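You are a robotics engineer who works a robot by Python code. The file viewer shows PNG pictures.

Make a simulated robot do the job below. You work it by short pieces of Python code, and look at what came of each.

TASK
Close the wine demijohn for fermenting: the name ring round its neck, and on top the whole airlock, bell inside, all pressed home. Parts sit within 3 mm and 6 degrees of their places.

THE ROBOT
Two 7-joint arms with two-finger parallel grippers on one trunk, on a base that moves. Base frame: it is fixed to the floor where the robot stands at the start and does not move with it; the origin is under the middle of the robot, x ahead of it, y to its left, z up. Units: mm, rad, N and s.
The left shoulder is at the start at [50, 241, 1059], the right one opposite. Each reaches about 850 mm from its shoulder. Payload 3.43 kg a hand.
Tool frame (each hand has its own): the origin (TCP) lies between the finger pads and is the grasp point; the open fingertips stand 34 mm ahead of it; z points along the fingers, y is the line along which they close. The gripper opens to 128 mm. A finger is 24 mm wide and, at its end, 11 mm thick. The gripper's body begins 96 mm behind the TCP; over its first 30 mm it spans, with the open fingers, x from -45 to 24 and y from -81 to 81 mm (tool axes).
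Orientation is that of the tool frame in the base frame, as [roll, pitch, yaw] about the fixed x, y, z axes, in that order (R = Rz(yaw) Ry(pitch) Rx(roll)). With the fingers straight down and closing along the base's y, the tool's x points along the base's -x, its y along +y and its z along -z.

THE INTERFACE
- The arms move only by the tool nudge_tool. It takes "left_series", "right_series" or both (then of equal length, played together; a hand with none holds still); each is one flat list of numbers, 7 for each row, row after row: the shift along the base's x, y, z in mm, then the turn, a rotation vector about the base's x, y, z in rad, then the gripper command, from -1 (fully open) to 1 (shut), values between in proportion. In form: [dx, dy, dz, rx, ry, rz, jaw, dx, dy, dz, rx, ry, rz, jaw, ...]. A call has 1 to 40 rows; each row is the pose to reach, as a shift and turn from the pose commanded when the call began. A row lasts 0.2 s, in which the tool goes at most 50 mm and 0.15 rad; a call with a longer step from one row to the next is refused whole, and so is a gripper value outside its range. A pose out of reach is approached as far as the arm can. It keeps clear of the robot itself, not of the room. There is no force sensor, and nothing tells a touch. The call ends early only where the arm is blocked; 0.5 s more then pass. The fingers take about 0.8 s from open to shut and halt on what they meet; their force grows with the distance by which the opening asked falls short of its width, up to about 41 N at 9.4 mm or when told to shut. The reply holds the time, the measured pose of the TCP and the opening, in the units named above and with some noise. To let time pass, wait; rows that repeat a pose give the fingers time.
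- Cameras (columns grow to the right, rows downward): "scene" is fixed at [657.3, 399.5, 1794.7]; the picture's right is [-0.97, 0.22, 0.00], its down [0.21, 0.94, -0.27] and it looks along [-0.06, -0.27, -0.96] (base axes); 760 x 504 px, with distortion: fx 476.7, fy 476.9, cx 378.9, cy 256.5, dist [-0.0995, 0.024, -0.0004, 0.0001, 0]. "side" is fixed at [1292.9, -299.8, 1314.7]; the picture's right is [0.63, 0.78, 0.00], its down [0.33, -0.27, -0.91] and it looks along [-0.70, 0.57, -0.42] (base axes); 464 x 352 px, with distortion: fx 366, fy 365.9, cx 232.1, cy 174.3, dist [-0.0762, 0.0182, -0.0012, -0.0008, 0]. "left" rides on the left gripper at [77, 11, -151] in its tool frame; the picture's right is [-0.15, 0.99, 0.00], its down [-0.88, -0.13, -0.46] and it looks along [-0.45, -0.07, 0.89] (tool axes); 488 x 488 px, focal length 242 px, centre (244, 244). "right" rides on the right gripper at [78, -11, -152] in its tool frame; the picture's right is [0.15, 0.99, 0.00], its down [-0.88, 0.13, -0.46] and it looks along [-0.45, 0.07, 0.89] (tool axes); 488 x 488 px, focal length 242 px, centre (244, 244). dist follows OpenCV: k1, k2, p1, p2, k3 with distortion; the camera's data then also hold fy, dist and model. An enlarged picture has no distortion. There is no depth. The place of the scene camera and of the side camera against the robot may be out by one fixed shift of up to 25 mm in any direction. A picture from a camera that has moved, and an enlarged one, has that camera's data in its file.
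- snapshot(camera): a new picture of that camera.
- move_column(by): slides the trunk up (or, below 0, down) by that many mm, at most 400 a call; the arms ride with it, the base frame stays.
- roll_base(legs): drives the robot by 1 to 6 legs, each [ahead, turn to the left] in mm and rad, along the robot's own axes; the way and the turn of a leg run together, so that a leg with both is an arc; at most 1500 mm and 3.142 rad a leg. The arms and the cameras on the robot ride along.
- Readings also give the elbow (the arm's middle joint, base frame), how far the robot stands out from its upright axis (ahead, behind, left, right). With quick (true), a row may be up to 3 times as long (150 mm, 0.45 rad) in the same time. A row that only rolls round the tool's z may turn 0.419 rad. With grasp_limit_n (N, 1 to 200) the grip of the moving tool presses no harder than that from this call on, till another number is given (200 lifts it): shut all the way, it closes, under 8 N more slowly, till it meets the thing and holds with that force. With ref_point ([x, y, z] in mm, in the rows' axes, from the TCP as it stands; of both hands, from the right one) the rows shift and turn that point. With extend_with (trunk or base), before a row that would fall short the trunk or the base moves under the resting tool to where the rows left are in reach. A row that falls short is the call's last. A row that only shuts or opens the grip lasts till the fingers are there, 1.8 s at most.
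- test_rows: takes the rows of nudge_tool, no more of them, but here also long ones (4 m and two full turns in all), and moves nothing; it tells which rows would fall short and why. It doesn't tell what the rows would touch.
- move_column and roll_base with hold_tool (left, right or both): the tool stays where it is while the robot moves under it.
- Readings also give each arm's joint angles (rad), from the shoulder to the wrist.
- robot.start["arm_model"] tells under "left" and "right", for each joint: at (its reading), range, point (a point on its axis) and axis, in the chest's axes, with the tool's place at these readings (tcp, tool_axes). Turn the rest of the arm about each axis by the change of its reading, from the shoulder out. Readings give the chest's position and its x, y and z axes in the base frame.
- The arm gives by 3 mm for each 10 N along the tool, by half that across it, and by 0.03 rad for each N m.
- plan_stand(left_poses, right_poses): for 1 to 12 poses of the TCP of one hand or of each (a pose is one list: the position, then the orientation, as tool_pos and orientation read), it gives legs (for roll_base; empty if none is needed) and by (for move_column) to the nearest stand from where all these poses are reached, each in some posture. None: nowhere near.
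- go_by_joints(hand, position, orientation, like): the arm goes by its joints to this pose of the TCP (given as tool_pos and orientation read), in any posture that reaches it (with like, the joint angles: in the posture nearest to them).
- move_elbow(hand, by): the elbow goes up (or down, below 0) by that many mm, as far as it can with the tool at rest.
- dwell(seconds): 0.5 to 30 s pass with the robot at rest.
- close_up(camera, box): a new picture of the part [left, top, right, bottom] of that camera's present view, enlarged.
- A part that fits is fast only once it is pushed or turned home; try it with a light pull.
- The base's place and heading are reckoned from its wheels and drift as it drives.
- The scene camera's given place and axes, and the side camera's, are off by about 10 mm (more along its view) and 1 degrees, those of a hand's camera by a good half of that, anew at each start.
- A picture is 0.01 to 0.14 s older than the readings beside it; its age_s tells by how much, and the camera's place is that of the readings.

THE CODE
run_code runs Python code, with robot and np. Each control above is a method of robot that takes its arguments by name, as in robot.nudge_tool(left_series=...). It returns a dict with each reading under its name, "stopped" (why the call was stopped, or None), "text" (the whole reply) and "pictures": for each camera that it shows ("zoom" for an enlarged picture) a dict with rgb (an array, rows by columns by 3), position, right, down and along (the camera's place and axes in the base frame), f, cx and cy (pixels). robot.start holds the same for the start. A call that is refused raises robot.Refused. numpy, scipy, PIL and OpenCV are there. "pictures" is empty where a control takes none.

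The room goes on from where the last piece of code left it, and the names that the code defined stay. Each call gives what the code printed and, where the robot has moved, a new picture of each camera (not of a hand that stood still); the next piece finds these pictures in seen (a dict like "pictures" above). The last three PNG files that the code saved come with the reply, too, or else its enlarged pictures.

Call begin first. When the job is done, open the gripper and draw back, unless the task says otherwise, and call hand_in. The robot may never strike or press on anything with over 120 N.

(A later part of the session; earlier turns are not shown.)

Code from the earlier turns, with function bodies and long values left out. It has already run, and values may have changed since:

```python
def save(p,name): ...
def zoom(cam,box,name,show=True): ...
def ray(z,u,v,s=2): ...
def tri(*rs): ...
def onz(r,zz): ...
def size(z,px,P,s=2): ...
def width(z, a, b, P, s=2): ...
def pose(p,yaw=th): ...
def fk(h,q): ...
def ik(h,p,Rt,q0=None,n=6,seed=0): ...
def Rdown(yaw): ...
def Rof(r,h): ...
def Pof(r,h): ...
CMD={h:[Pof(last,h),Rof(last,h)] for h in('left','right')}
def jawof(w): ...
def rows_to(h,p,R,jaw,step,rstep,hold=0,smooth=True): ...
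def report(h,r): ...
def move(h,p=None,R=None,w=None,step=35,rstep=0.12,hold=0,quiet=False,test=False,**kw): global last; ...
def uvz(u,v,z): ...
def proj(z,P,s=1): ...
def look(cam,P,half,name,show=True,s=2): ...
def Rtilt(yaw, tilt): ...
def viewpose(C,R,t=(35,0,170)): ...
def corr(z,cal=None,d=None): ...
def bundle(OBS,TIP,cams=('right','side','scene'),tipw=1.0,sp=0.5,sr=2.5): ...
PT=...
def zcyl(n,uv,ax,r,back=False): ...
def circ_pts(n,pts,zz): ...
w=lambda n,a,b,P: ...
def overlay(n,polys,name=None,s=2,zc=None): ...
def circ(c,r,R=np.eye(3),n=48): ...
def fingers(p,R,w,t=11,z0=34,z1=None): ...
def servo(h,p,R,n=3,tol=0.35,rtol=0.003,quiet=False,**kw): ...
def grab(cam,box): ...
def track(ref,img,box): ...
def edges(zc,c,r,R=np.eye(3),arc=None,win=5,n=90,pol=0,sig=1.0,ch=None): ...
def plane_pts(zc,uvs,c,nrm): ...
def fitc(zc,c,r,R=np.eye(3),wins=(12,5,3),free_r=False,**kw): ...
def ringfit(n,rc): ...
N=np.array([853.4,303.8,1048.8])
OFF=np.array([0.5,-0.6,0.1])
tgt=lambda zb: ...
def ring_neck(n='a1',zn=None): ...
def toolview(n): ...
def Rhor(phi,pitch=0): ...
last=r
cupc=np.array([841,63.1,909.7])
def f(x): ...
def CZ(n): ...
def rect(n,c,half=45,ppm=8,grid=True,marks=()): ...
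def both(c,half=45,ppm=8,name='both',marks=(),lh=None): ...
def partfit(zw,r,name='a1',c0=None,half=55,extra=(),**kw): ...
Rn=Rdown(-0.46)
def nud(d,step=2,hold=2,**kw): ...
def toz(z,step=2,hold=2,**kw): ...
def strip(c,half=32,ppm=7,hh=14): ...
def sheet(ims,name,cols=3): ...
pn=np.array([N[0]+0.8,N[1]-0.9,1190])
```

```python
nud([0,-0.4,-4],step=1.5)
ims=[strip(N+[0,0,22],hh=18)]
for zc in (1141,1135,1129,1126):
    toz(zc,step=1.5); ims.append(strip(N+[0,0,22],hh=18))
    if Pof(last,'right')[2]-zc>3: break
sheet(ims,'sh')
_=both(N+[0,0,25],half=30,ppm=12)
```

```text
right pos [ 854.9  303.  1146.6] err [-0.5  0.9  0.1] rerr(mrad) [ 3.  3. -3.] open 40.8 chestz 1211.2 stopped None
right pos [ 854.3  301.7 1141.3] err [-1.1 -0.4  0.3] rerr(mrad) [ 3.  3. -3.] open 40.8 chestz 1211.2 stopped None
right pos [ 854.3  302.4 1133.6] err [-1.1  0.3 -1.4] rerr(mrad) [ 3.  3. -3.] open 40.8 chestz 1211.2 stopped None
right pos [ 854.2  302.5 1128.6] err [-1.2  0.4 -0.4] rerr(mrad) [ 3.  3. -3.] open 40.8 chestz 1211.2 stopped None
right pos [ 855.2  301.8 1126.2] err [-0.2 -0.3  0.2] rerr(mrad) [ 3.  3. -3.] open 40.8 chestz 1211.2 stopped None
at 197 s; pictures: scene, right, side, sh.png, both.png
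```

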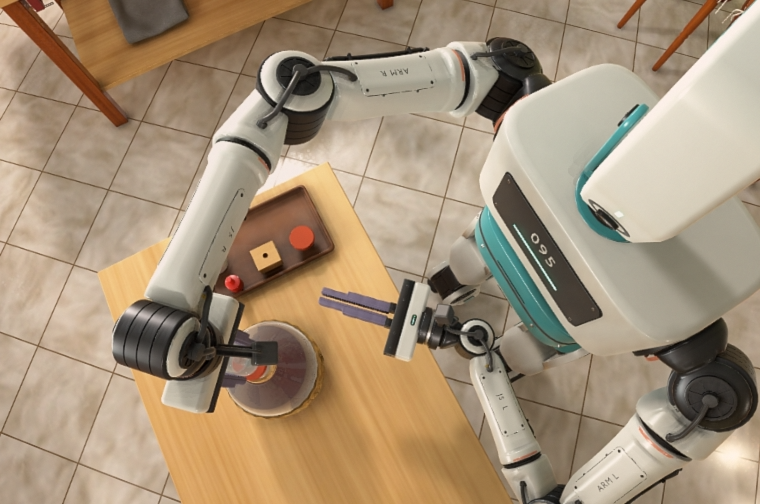

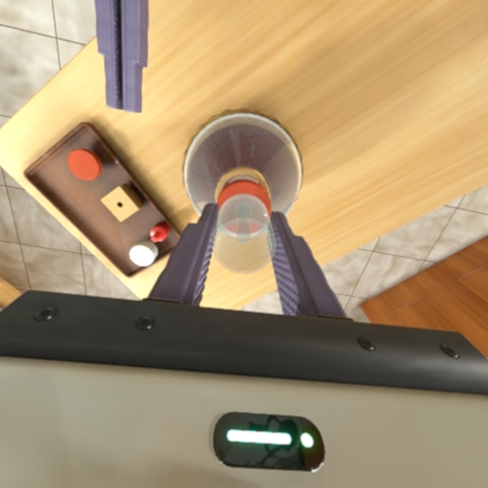

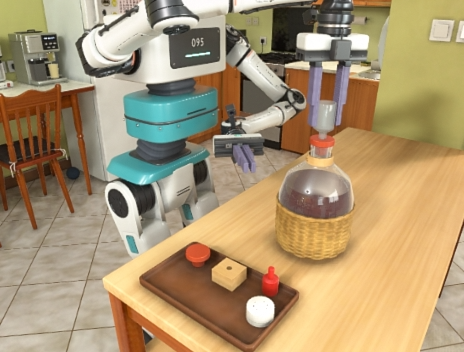

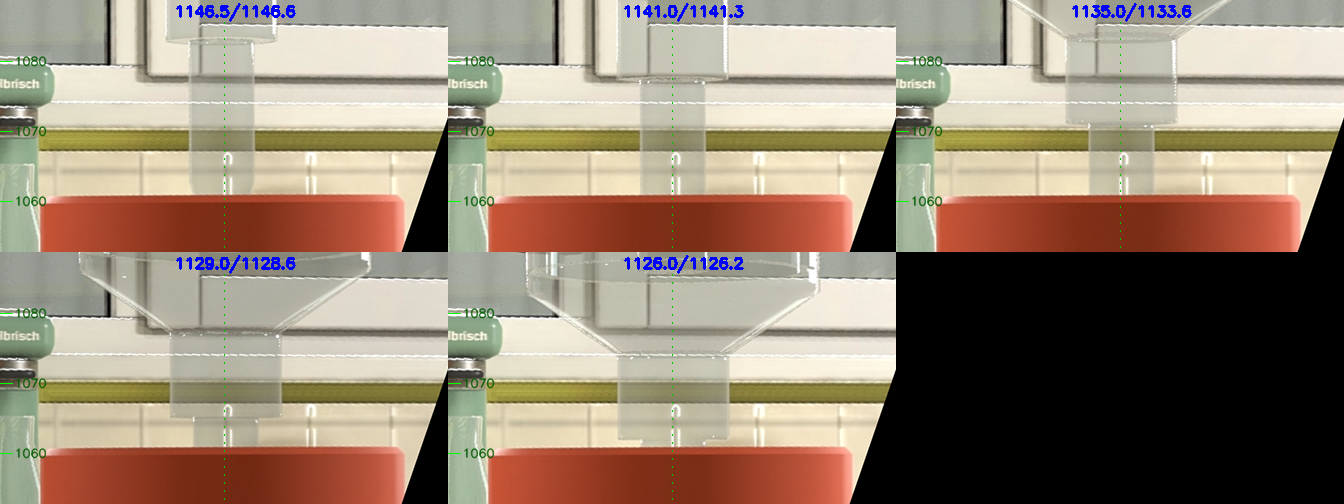

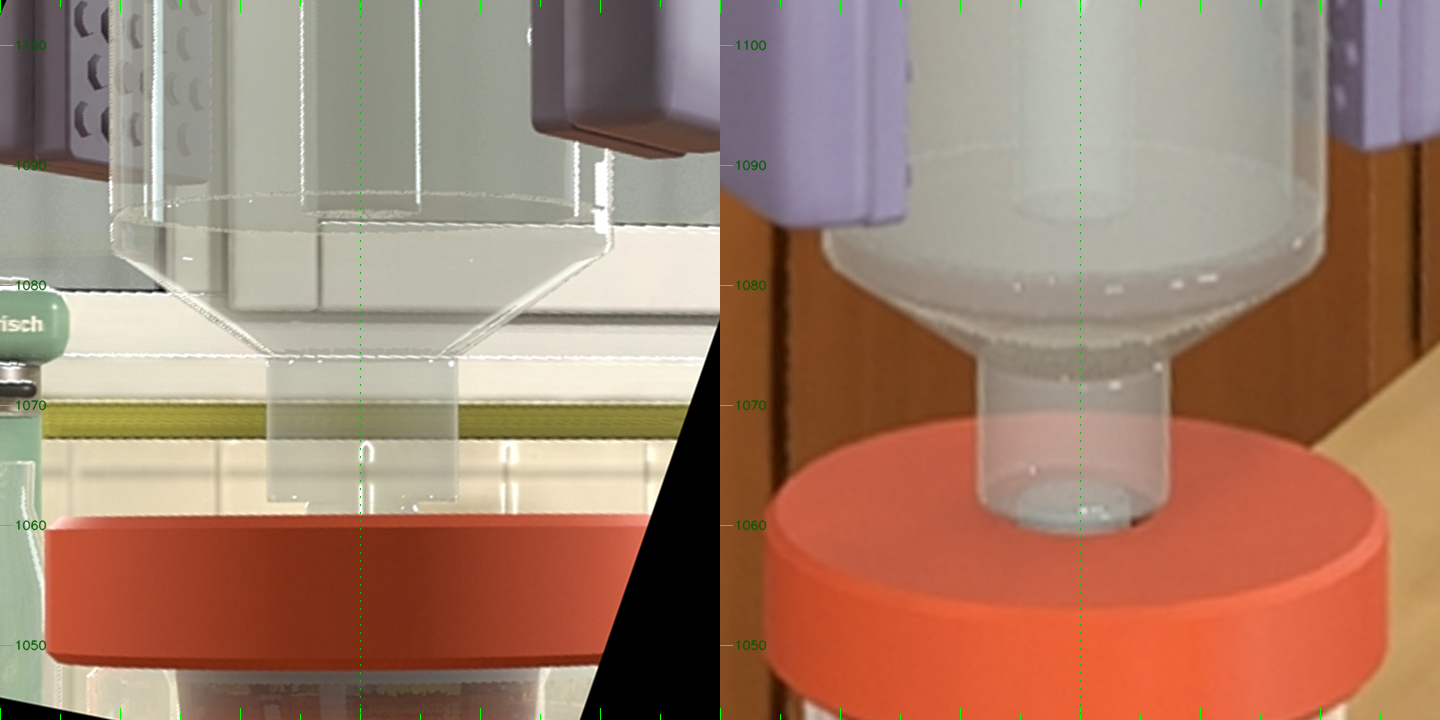

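```python
nud([0.3,0.3,-1])
ims=[]
for zc in (1123,1120,1117.7,1124.6,1126,1126.8):
    toz(zc,step=1.5,hold=3); ims.append(strip(N+[0,0,22],hh=18))
sheet(ims,'sh')
```

```text
right pos [ 855.4  302.9 1125.2] err [-0.3  0.5  0.2] rerr(mrad) [ 3.  3. -3.] open 40.8 chestz 1211.2 stopped None
right pos [ 855.2  303.4 1125.3] err [-0.5  1.   2.3] rerr(mrad) [ 3.  3. -3.] open 40.8 chestz 1211.2 stopped None
right pos [ 855.3  303.4 1125.3] err [-0.4  1.   5.3] rerr(mrad) [ 3.  3. -3.] open 40.8 chestz 1210.0 stopped None
right pos [ 855.2  303.4 1125.2] err [-0.5  1.   7.5] rerr(mrad) [ 3.  3. -3.] open 40.8 chestz 1210.0 stopped None
right pos [ 855.3  303.4 1125.3] err [-0.4  1.   0.7] rerr(mrad) [ 3.  3. -3.] open 40.8 chestz 1211.0 stopped None
right pos [ 854.2  303.6 1124.3] err [-1.5  1.2 -1.7] rerr(mrad) [ 3.  4. -3.] open 40.8 chestz 1210.9 stopped None
right pos [ 854.1  303.6 1124.3] err [-1.6  1.2 -2.5] rerr(mrad) [ 3.  4. -3.] open 40.8 chestz 1210.9 stopped None
at 205 s; pictures: scene, left, side, sh.png
```

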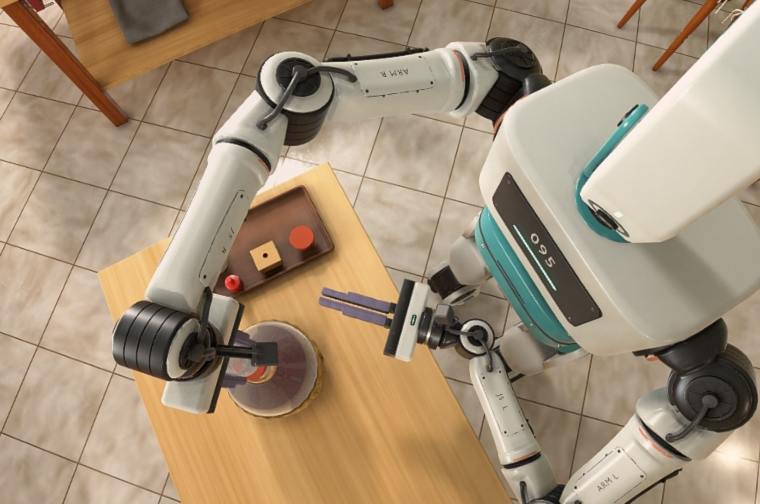

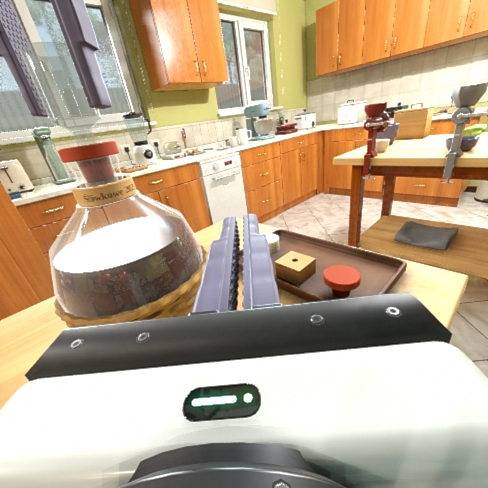

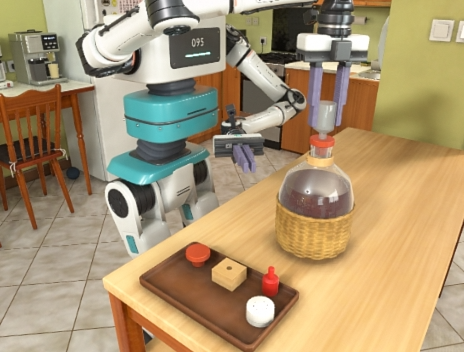

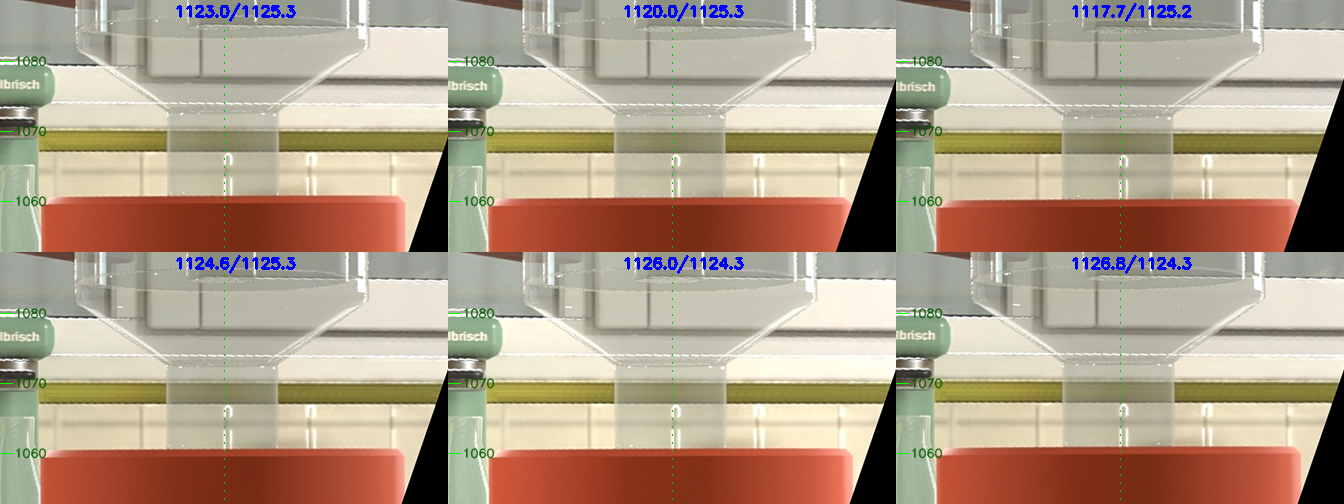

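```python
toz(1121,quiet=True); toz(1124.7,quiet=True)
move('right',w=62,hold=4)
toz(1205,step=12,hold=1)
_=both(N+[0,0,52],name='b1')
be=PT['bell'].copy()
move('right',np.r_[be[:2],1205]+OFF,Rn,w=40,step=30,quiet=True)
move('right',np.r_[be[:2],1000]+OFF,Rn,step=30,quiet=True)
move('right',np.r_[be[:2],912]+OFF,Rn,step=15,hold=2)
t=partfit(be[2]-0.6,6.0,arc=[(0,180)],wins=(15,5,3),extra=[(24.5,15.6)],half=45)
```

```text
right pos [ 854.5  303.8 1124.2] err [-1.2  1.4 -0.5] rerr(mrad) [ 3.  3. -3.] open 61.9 chestz 1211.0 stopped None
right pos [ 853.8  302.8 1204.3] err [-1.9  0.4 -0.7] rerr(mrad) [ 3.  3. -3.] open 61.9 chestz 1211.6 stopped None
right pos [918.4 103.5 910.7] err [ 0.08 -0.4  -1.4 ] rerr(mrad) [-2.  4.  1.] open 39.3 chestz 1216.2 stopped None
(array([-0.84,  1.22, 50.37]), 6.0, 0.19, 45)
at 219 s; pictures: scene, right, left, side, b1.png, a1.png
```

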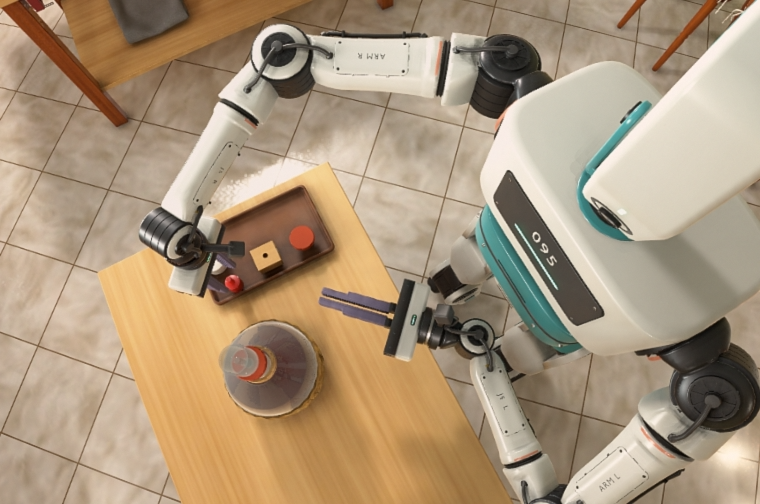

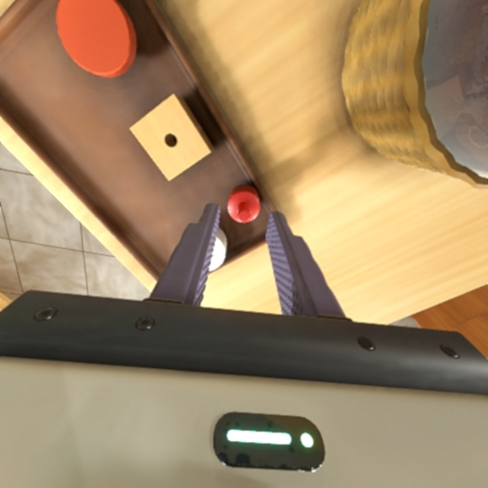

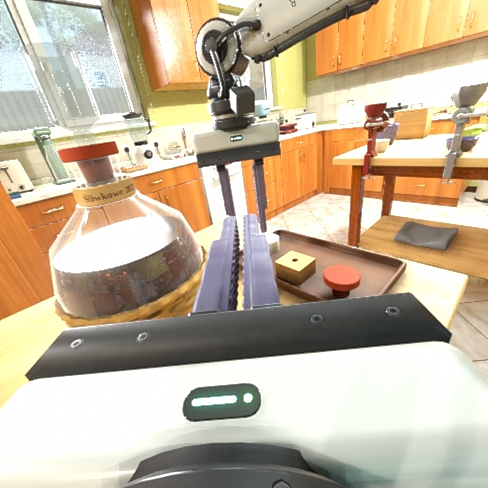

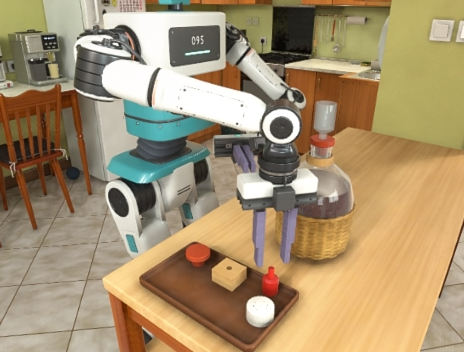

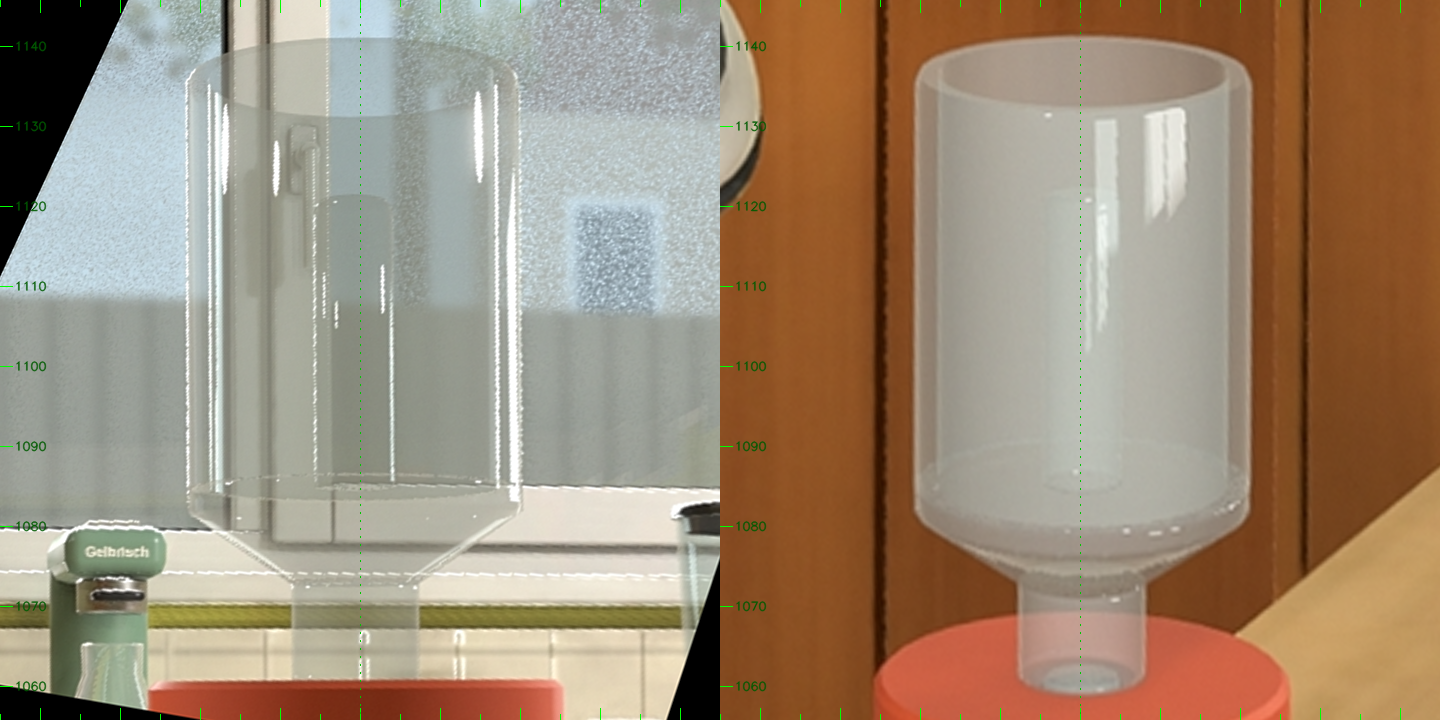

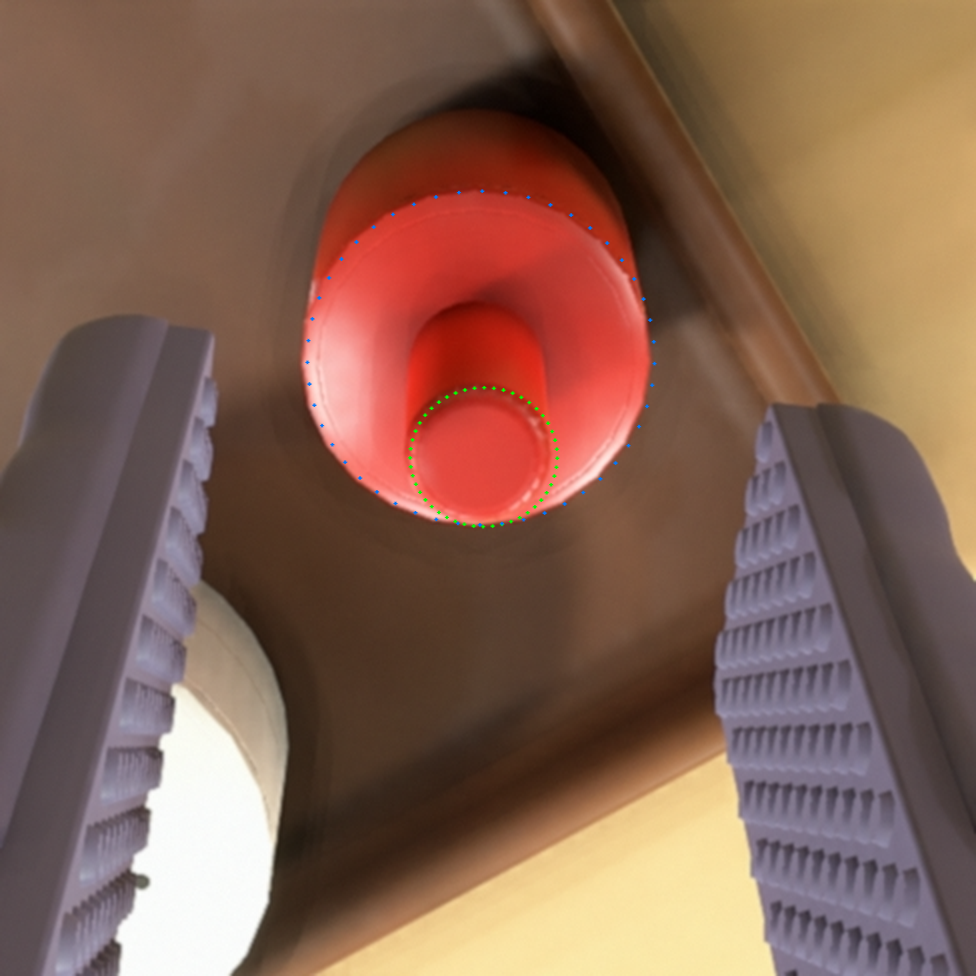

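```python
p=CMD['right'][0]+Rn@np.array([-0.8,0.8,0]); p[2]=887.5
move('right',p,w=26,step=6,hold=3)
t=partfit(be[2]-24.5,15.6,arc=[(300,40),(140,240)],wins=(8,4,3),extra=[(-24,6)],half=45)
look('side',be-[0,0,10],30,'a2')
```

```text
right pos [917.6 106.2 886.4] err [-1.79  1.94 -1.1 ] rerr(mrad) [-2.  4.  1.] open 26.0 chestz 1216.2 stopped None
(array([ 0.08,  0.09, 49.67]), 15.6, 0.19, 50)
at 222 s; pictures: scene, right, side, a1.png, a2.png
```

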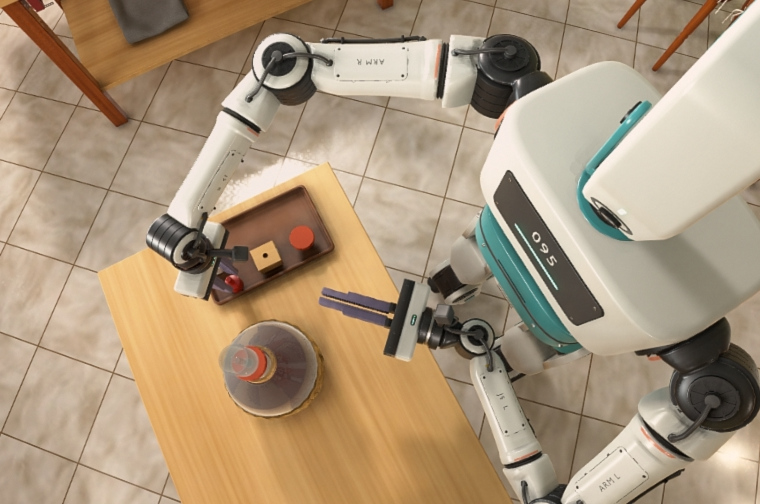

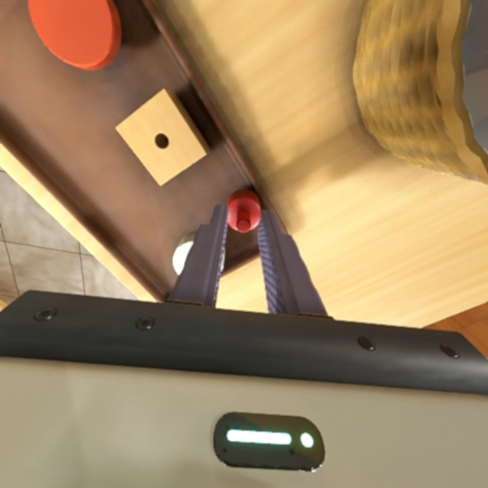

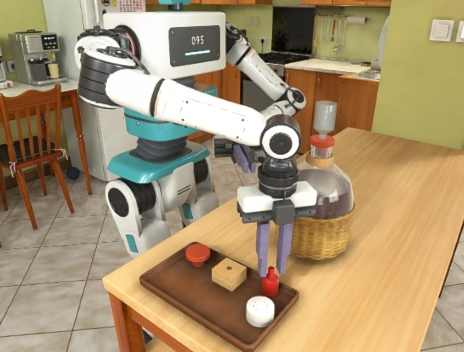

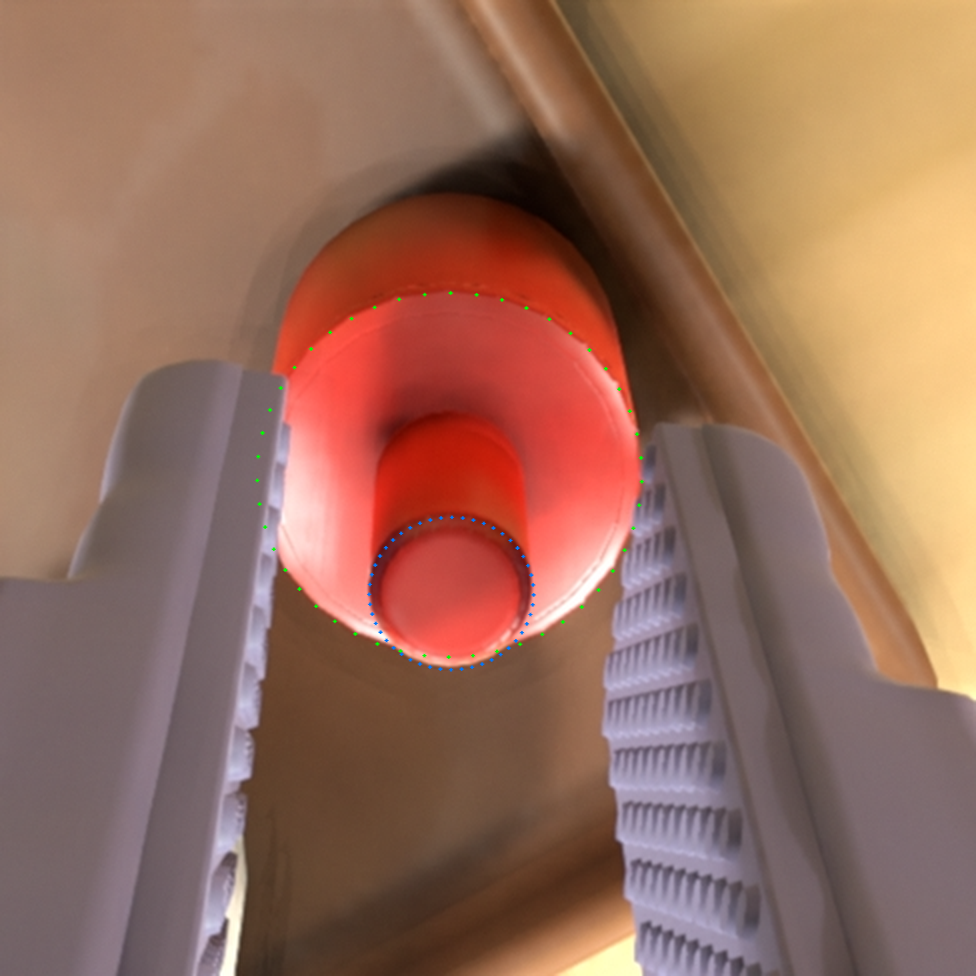

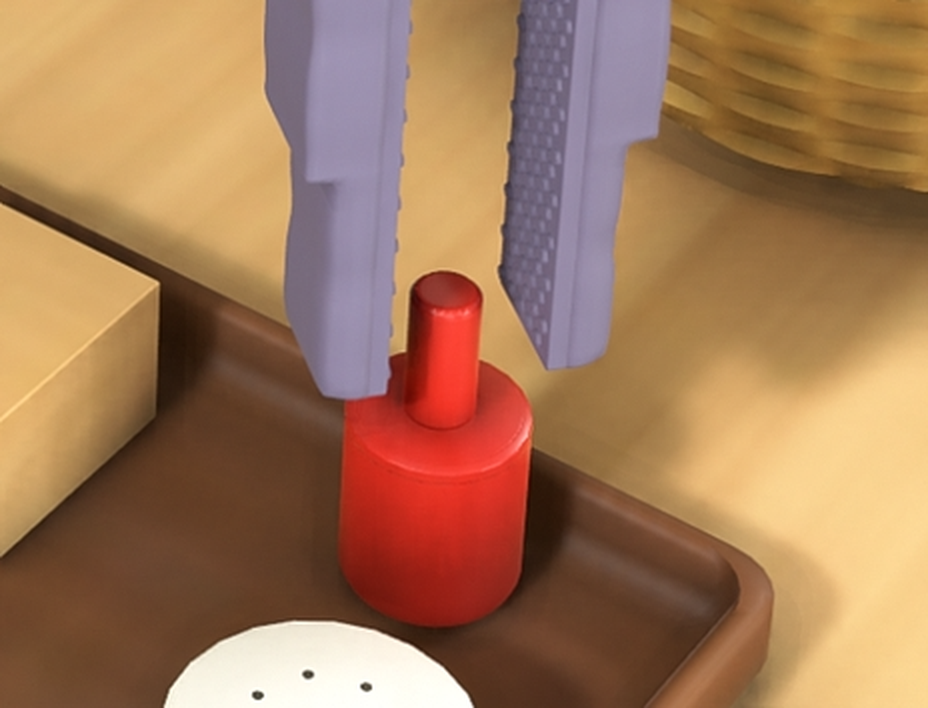

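```python
move('right',w=16,hold=3,quiet=True)
move('right',w=0,hold=6,grasp_limit_n=8)
move('right',w=0,hold=3,grasp_limit_n=16)
nud([0,0,30],step=5)
look('side',be+[0,0,10],30,'a2')
toz(1150,step=25,hold=0)
move('right',np.r_[CMD['right'][0][:2],1236],test=True)
c=CMD['right']; rows=[[0,0,86,0,0,0,1],list(np.array([N[0]+1,N[1]-1,1236])-c[0])+[0,0,0,1]]
print(robot.test_rows(right_series=[float(x) for r in rows for x in r])['text']); print(last['text'])
```

```text
right pos [917.6 106.2 886.4] err [-1.79  1.94 -1.1 ] rerr(mrad) [-2.  4.  1.] open 10.8 chestz 1216.2 stopped None
right pos [917.6 106.2 886.4] err [-1.79  1.94 -1.1 ] rerr(mrad) [-2.  4.  1.] open 10.8 chestz 1216.2 stopped None
right pos [918.1 103.6 916.5] err [-1.29 -0.66 -1.  ] rerr(mrad) [-2.  4.  1.] open 10.8 chestz 1216.2 stopped None
right pos [ 917.9  105.4 1149.8] err [-1.49  1.14 -0.2 ] rerr(mrad) [-2.  6.  4.] open 10.8 chestz 1218.5 stopped None
every row is in reach
every row is in reach
clock: 231.4
left_tool_pos: [705.1, 226.6, 976.6]
left_orientation: [-0.35, -1.566, 2.967]
left_opening: 5.7
left_joint angles: [0.808, 0.41, -1.747, 2.033, -0.899, -0.949, -1.48]
left_elbow: [459.9, 638.6, 1014.0]
right_tool_pos: [917.9, 105.4, 1149.8]
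right_orientation: [-3.137, -0.004, 2.686]
right_opening: 10.8
right_joint angles: [1.948, 0.581, -1.71, 1.028, -1.335, 1.798, -1.981]
right_elbow: [684.7, -68.5, 1314.2]
right joints allow a turn about the tool's z of: [5.061, -1.047]
trunk travel left (down, up): [-387.0, 14.0]
robot x, y, heading: [292.4, 241.9, 0.252]
stands out: [633.0, 280.0, 405.0, 458.0]
chest position: [292.3, 239.7, 1218.5]
chest axes: [[0.9684, 0.2493, 0.0001], [-0.2493, 0.9684, 0.0], [-0.0001, 0.0, 1.0]]
at 231 s; pictures: scene, right, side, a2.png
```

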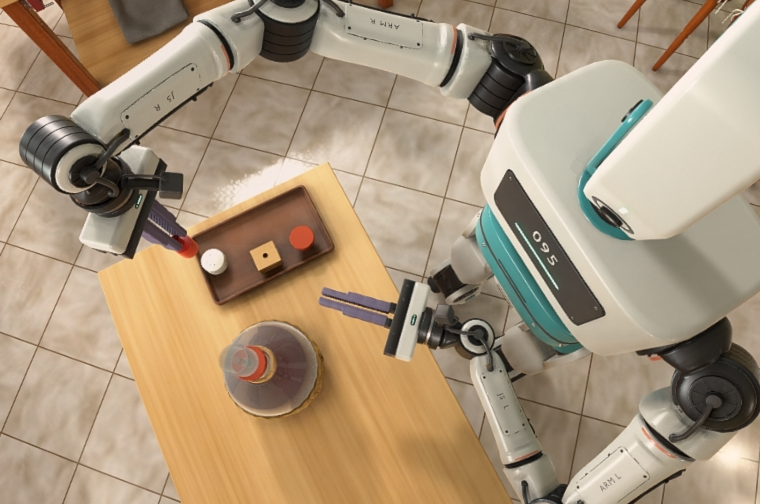

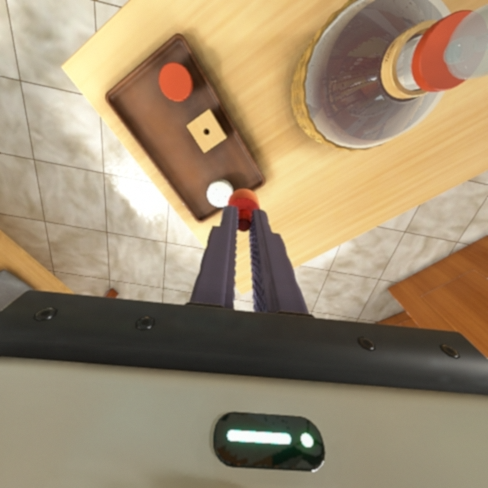

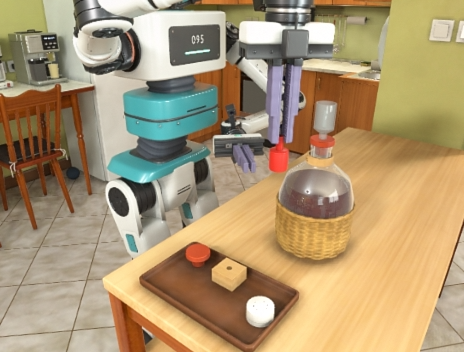

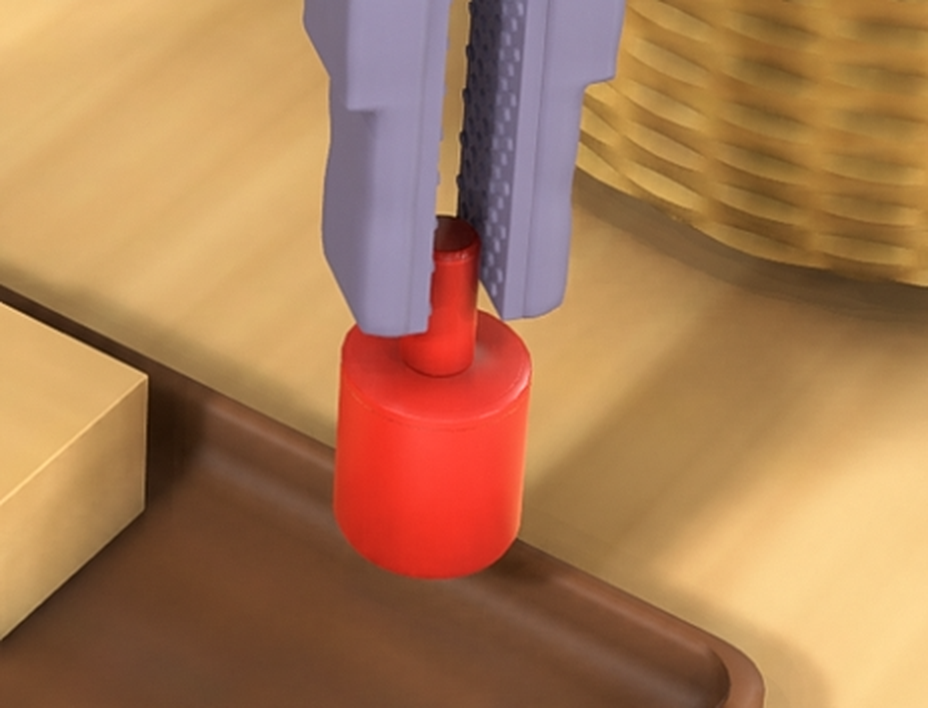

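```python
toz(1236,step=20,hold=0)
pn=np.array([N[0]+1.8,N[1]-0.6,1236])
move('right',pn,Rn,step=18,hold=1)
toz(1226,step=4)
_=both(N+[0,0,105],half=45)
```

```text
right pos [ 919.8  104.8 1235. ] err [ 0.41  0.54 -1.  ] rerr(mrad) [-2.  6.  4.] open 10.8 chestz 1218.5 stopped None
right pos [ 854.4  303.7 1236.2] err [-0.8  0.5  0.2] rerr(mrad) [3. 2. 1.] open 10.8 chestz 1217.9 stopped None
right pos [ 854.3  304.1 1226.3] err [-0.9  0.9  0.3] rerr(mrad) [5. 1. 1.] open 10.8 chestz 1217.9 stopped None
at 238 s; pictures: scene, right, side, both.png
```

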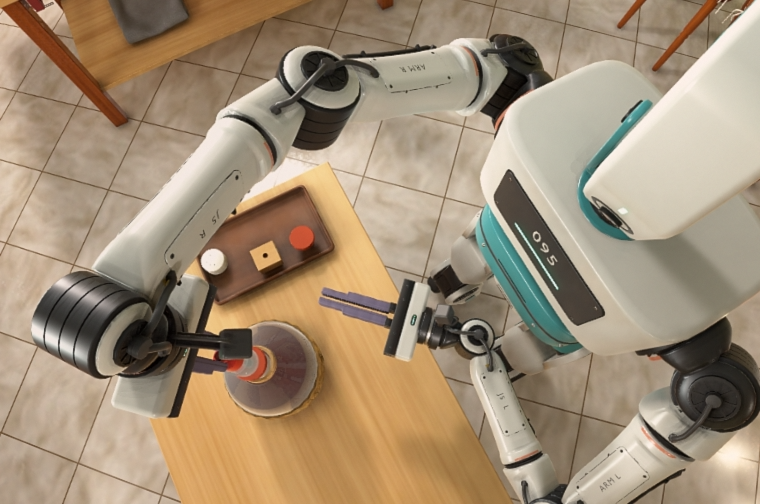

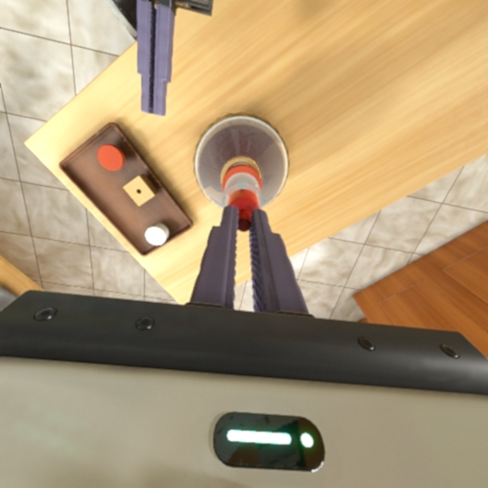

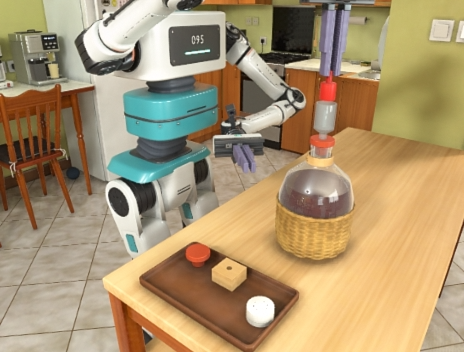

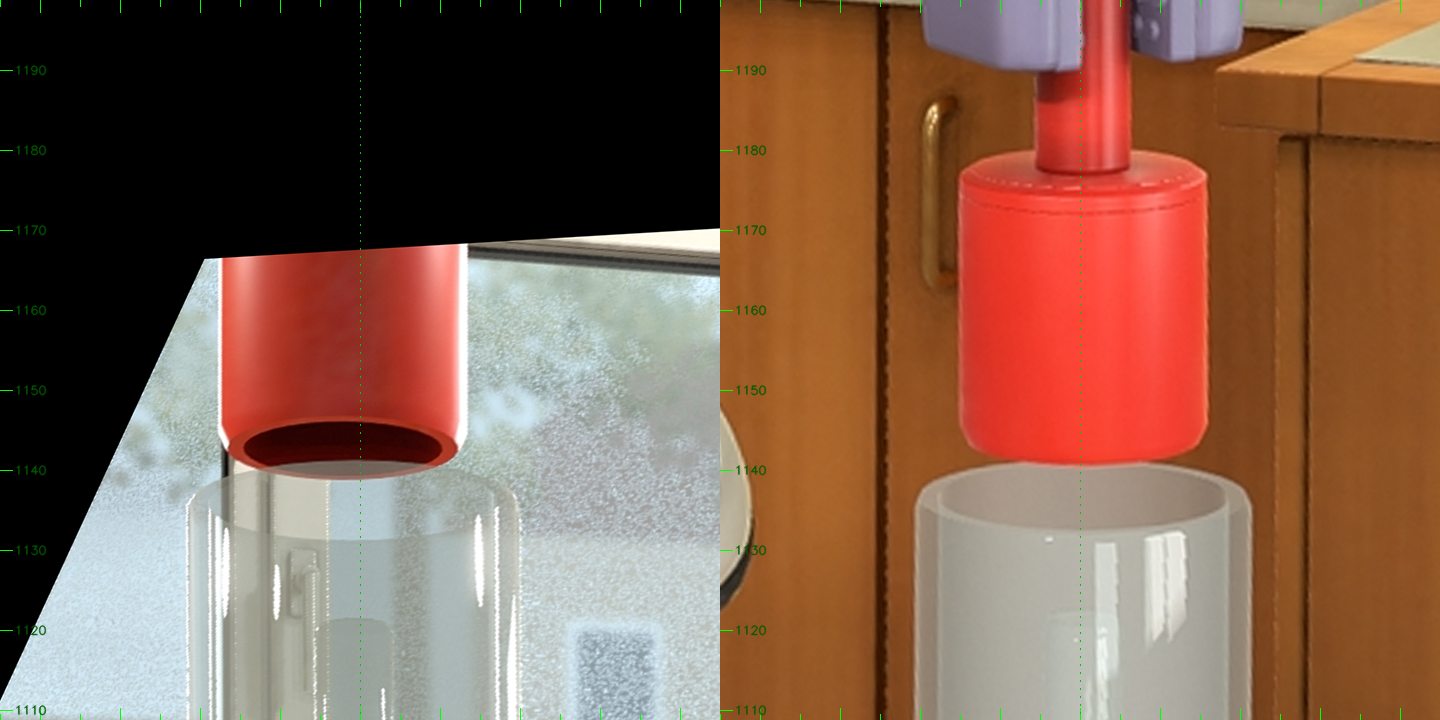

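```python
nud([0.9,-1.2,-3],step=2)
toz(1208,step=3)
_=both(N+[0,0,80],half=40,ppm=9,name='b1')
assert abs(Pof(last,'right')[2]-1208)<2.5
toz(1178,step=3)
_=both(N+[0,0,68],half=40,ppm=9,name='b2')
```

```text
right pos [ 855.5  303.  1222.7] err [-0.6  1.  -0.3] rerr(mrad) [5. 1. 1.] open 10.8 chestz 1217.9 stopped None
right pos [ 855.3  303.3 1207.3] err [-0.8  1.3 -0.7] rerr(mrad) [5. 1. 1.] open 10.8 chestz 1217.9 stopped None
right pos [ 854.6  303.4 1176.7] err [-1.5  1.4 -1.3] rerr(mrad) [5. 1. 1.] open 10.8 chestz 1217.9 stopped None
at 245 s; pictures: scene, right, side, b1.png, b2.png
```

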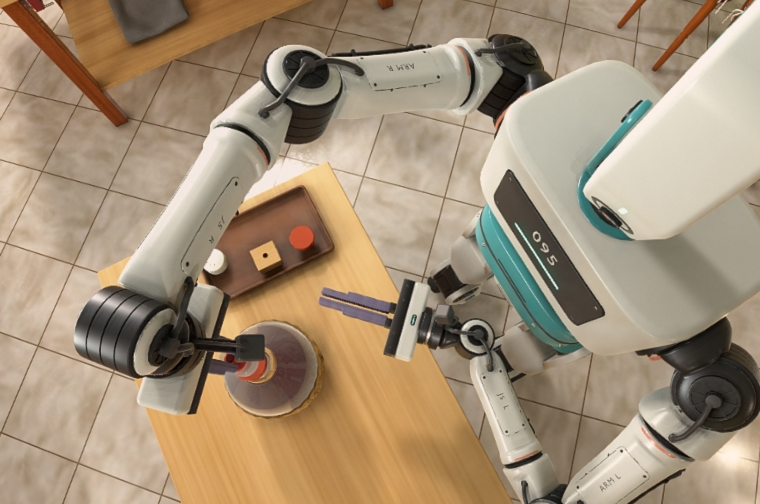

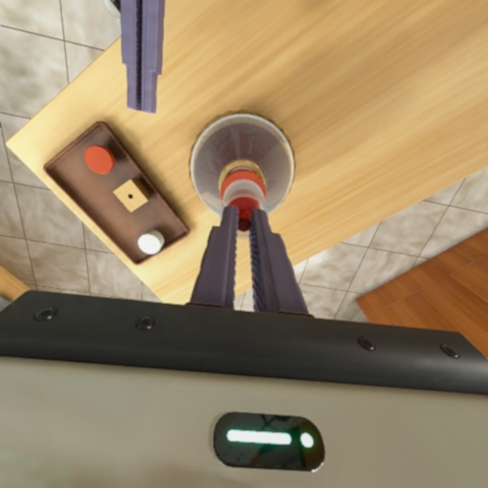

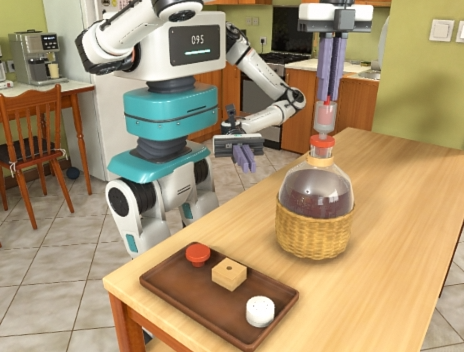

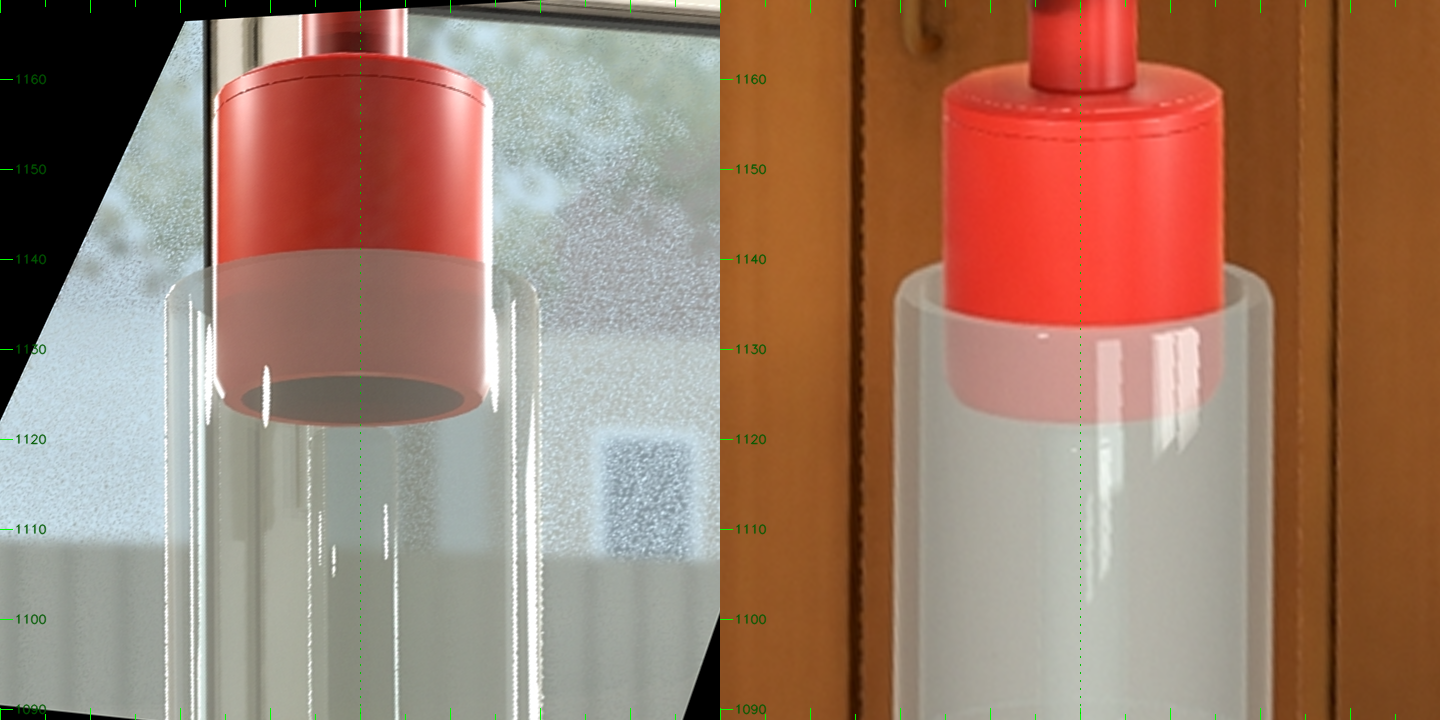

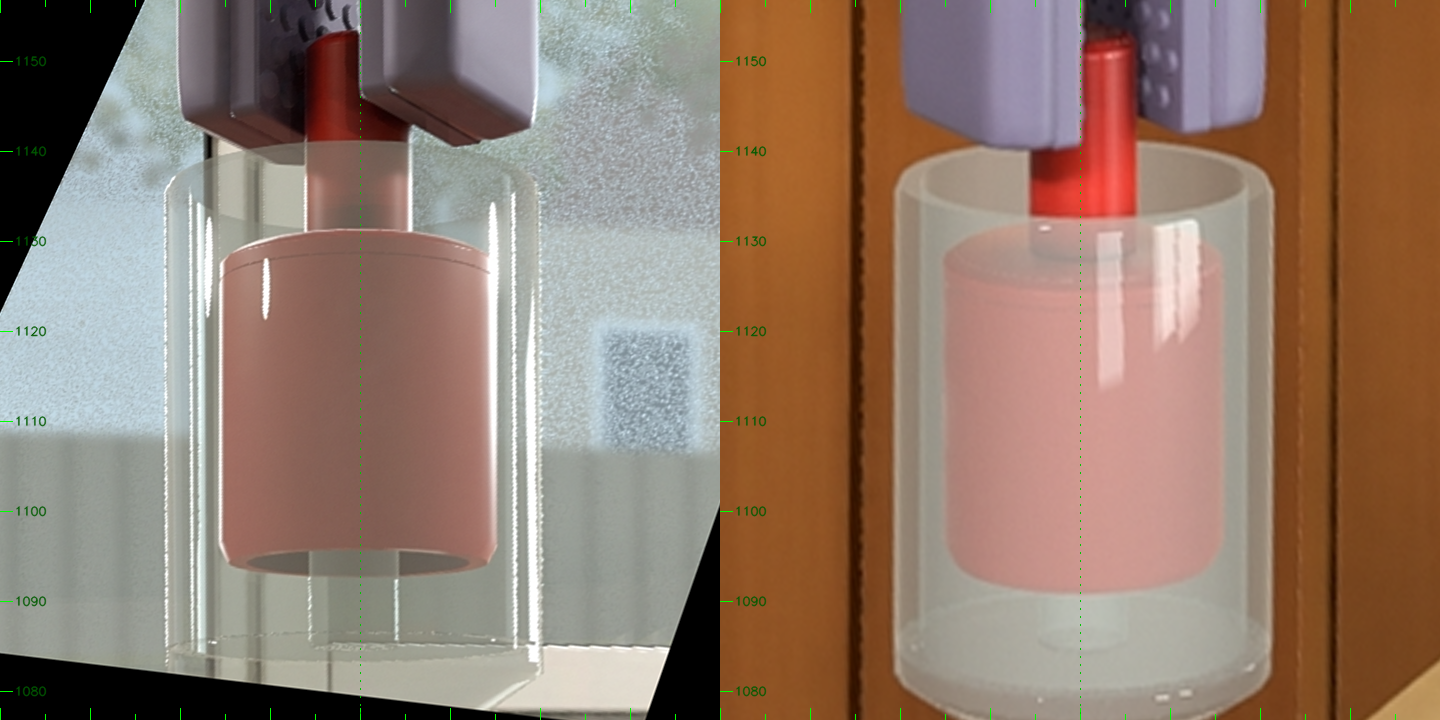

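```python
ims=[]
for zc in (1175.5,1174,1172.5):
    nud([0,0.15,zc-CMD['right'][0][2]],step=1.5,hold=3)
    look('left',N+[0,0,66],58,'L',show=False); a,_,_=rect('L',N+[0,0,66],38,8); ims.append(np.ascontiguousarray(a[:,90:-90]))
sheet(ims,'sh')
```

```text
right pos [ 855.5  302.4 1174.9] err [-0.6   0.25 -0.6 ] rerr(mrad) [5. 1. 1.] open 10.8 chestz 1217.9 stopped None
right pos [ 855.   302.2 1172.8] err [-1.1 -0.1 -1.2] rerr(mrad) [5. 1. 1.] open 10.8 chestz 1217.9 stopped None
right pos [ 854.9  302.3 1172.3] err [-1.2  -0.15 -0.2 ] rerr(mrad) [5. 1. 1.] open 10.8 chestz 1217.9 stopped None
at 248 s; pictures: scene, right, side, sh.png
```

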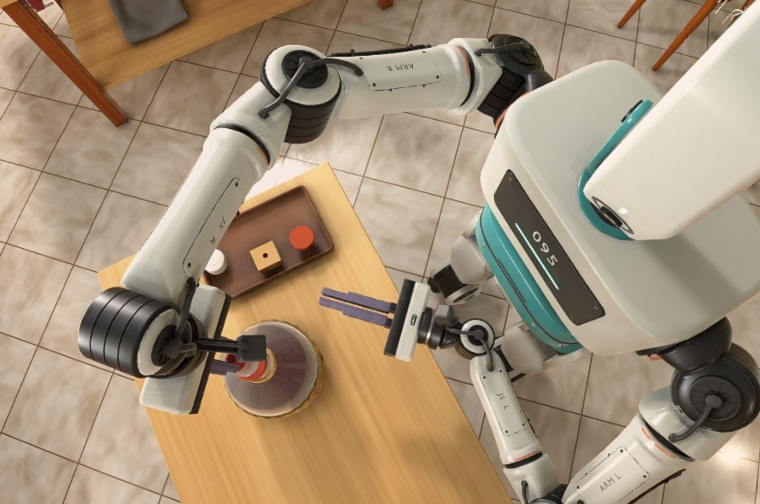

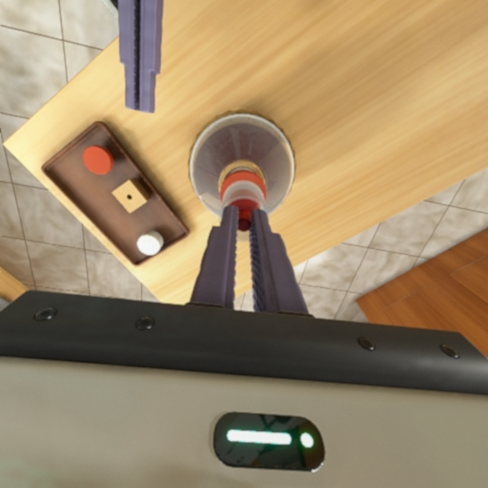

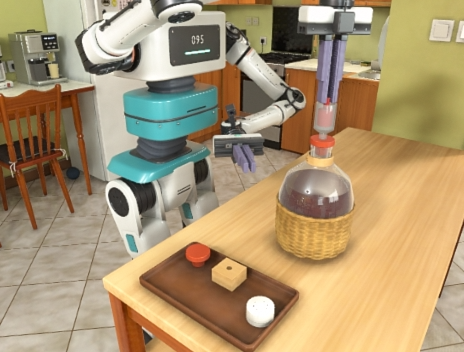

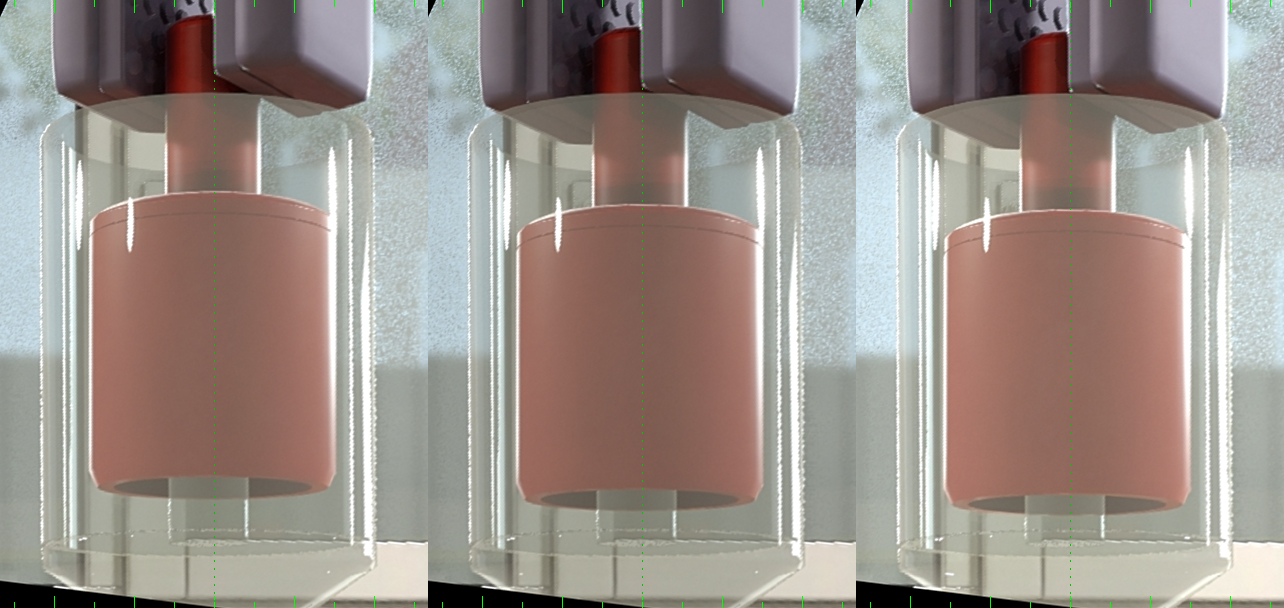

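```python
toz(1173.6,hold=2)
move('right',w=24,hold=5)
toz(1215,step=6,hold=1)
_=both(N+[0,0,68],half=42,ppm=8,name='b2')
```

```text
right pos [ 854.9  302.3 1172.3] err [-1.2  -0.15 -1.3 ] rerr(mrad) [5. 1. 1.] open 10.8 chestz 1217.9 stopped None
right pos [ 854.9  302.3 1172.3] err [-1.2  -0.15 -1.3 ] rerr(mrad) [5. 1. 1.] open 23.8 chestz 1217.9 stopped None
right pos [ 854.9  303.8 1214.5] err [-1.2   1.35 -0.5 ] rerr(mrad) [5. 1. 1.] open 23.8 chestz 1217.9 stopped None
at 253 s; pictures: scene, right, side, b2.png
```

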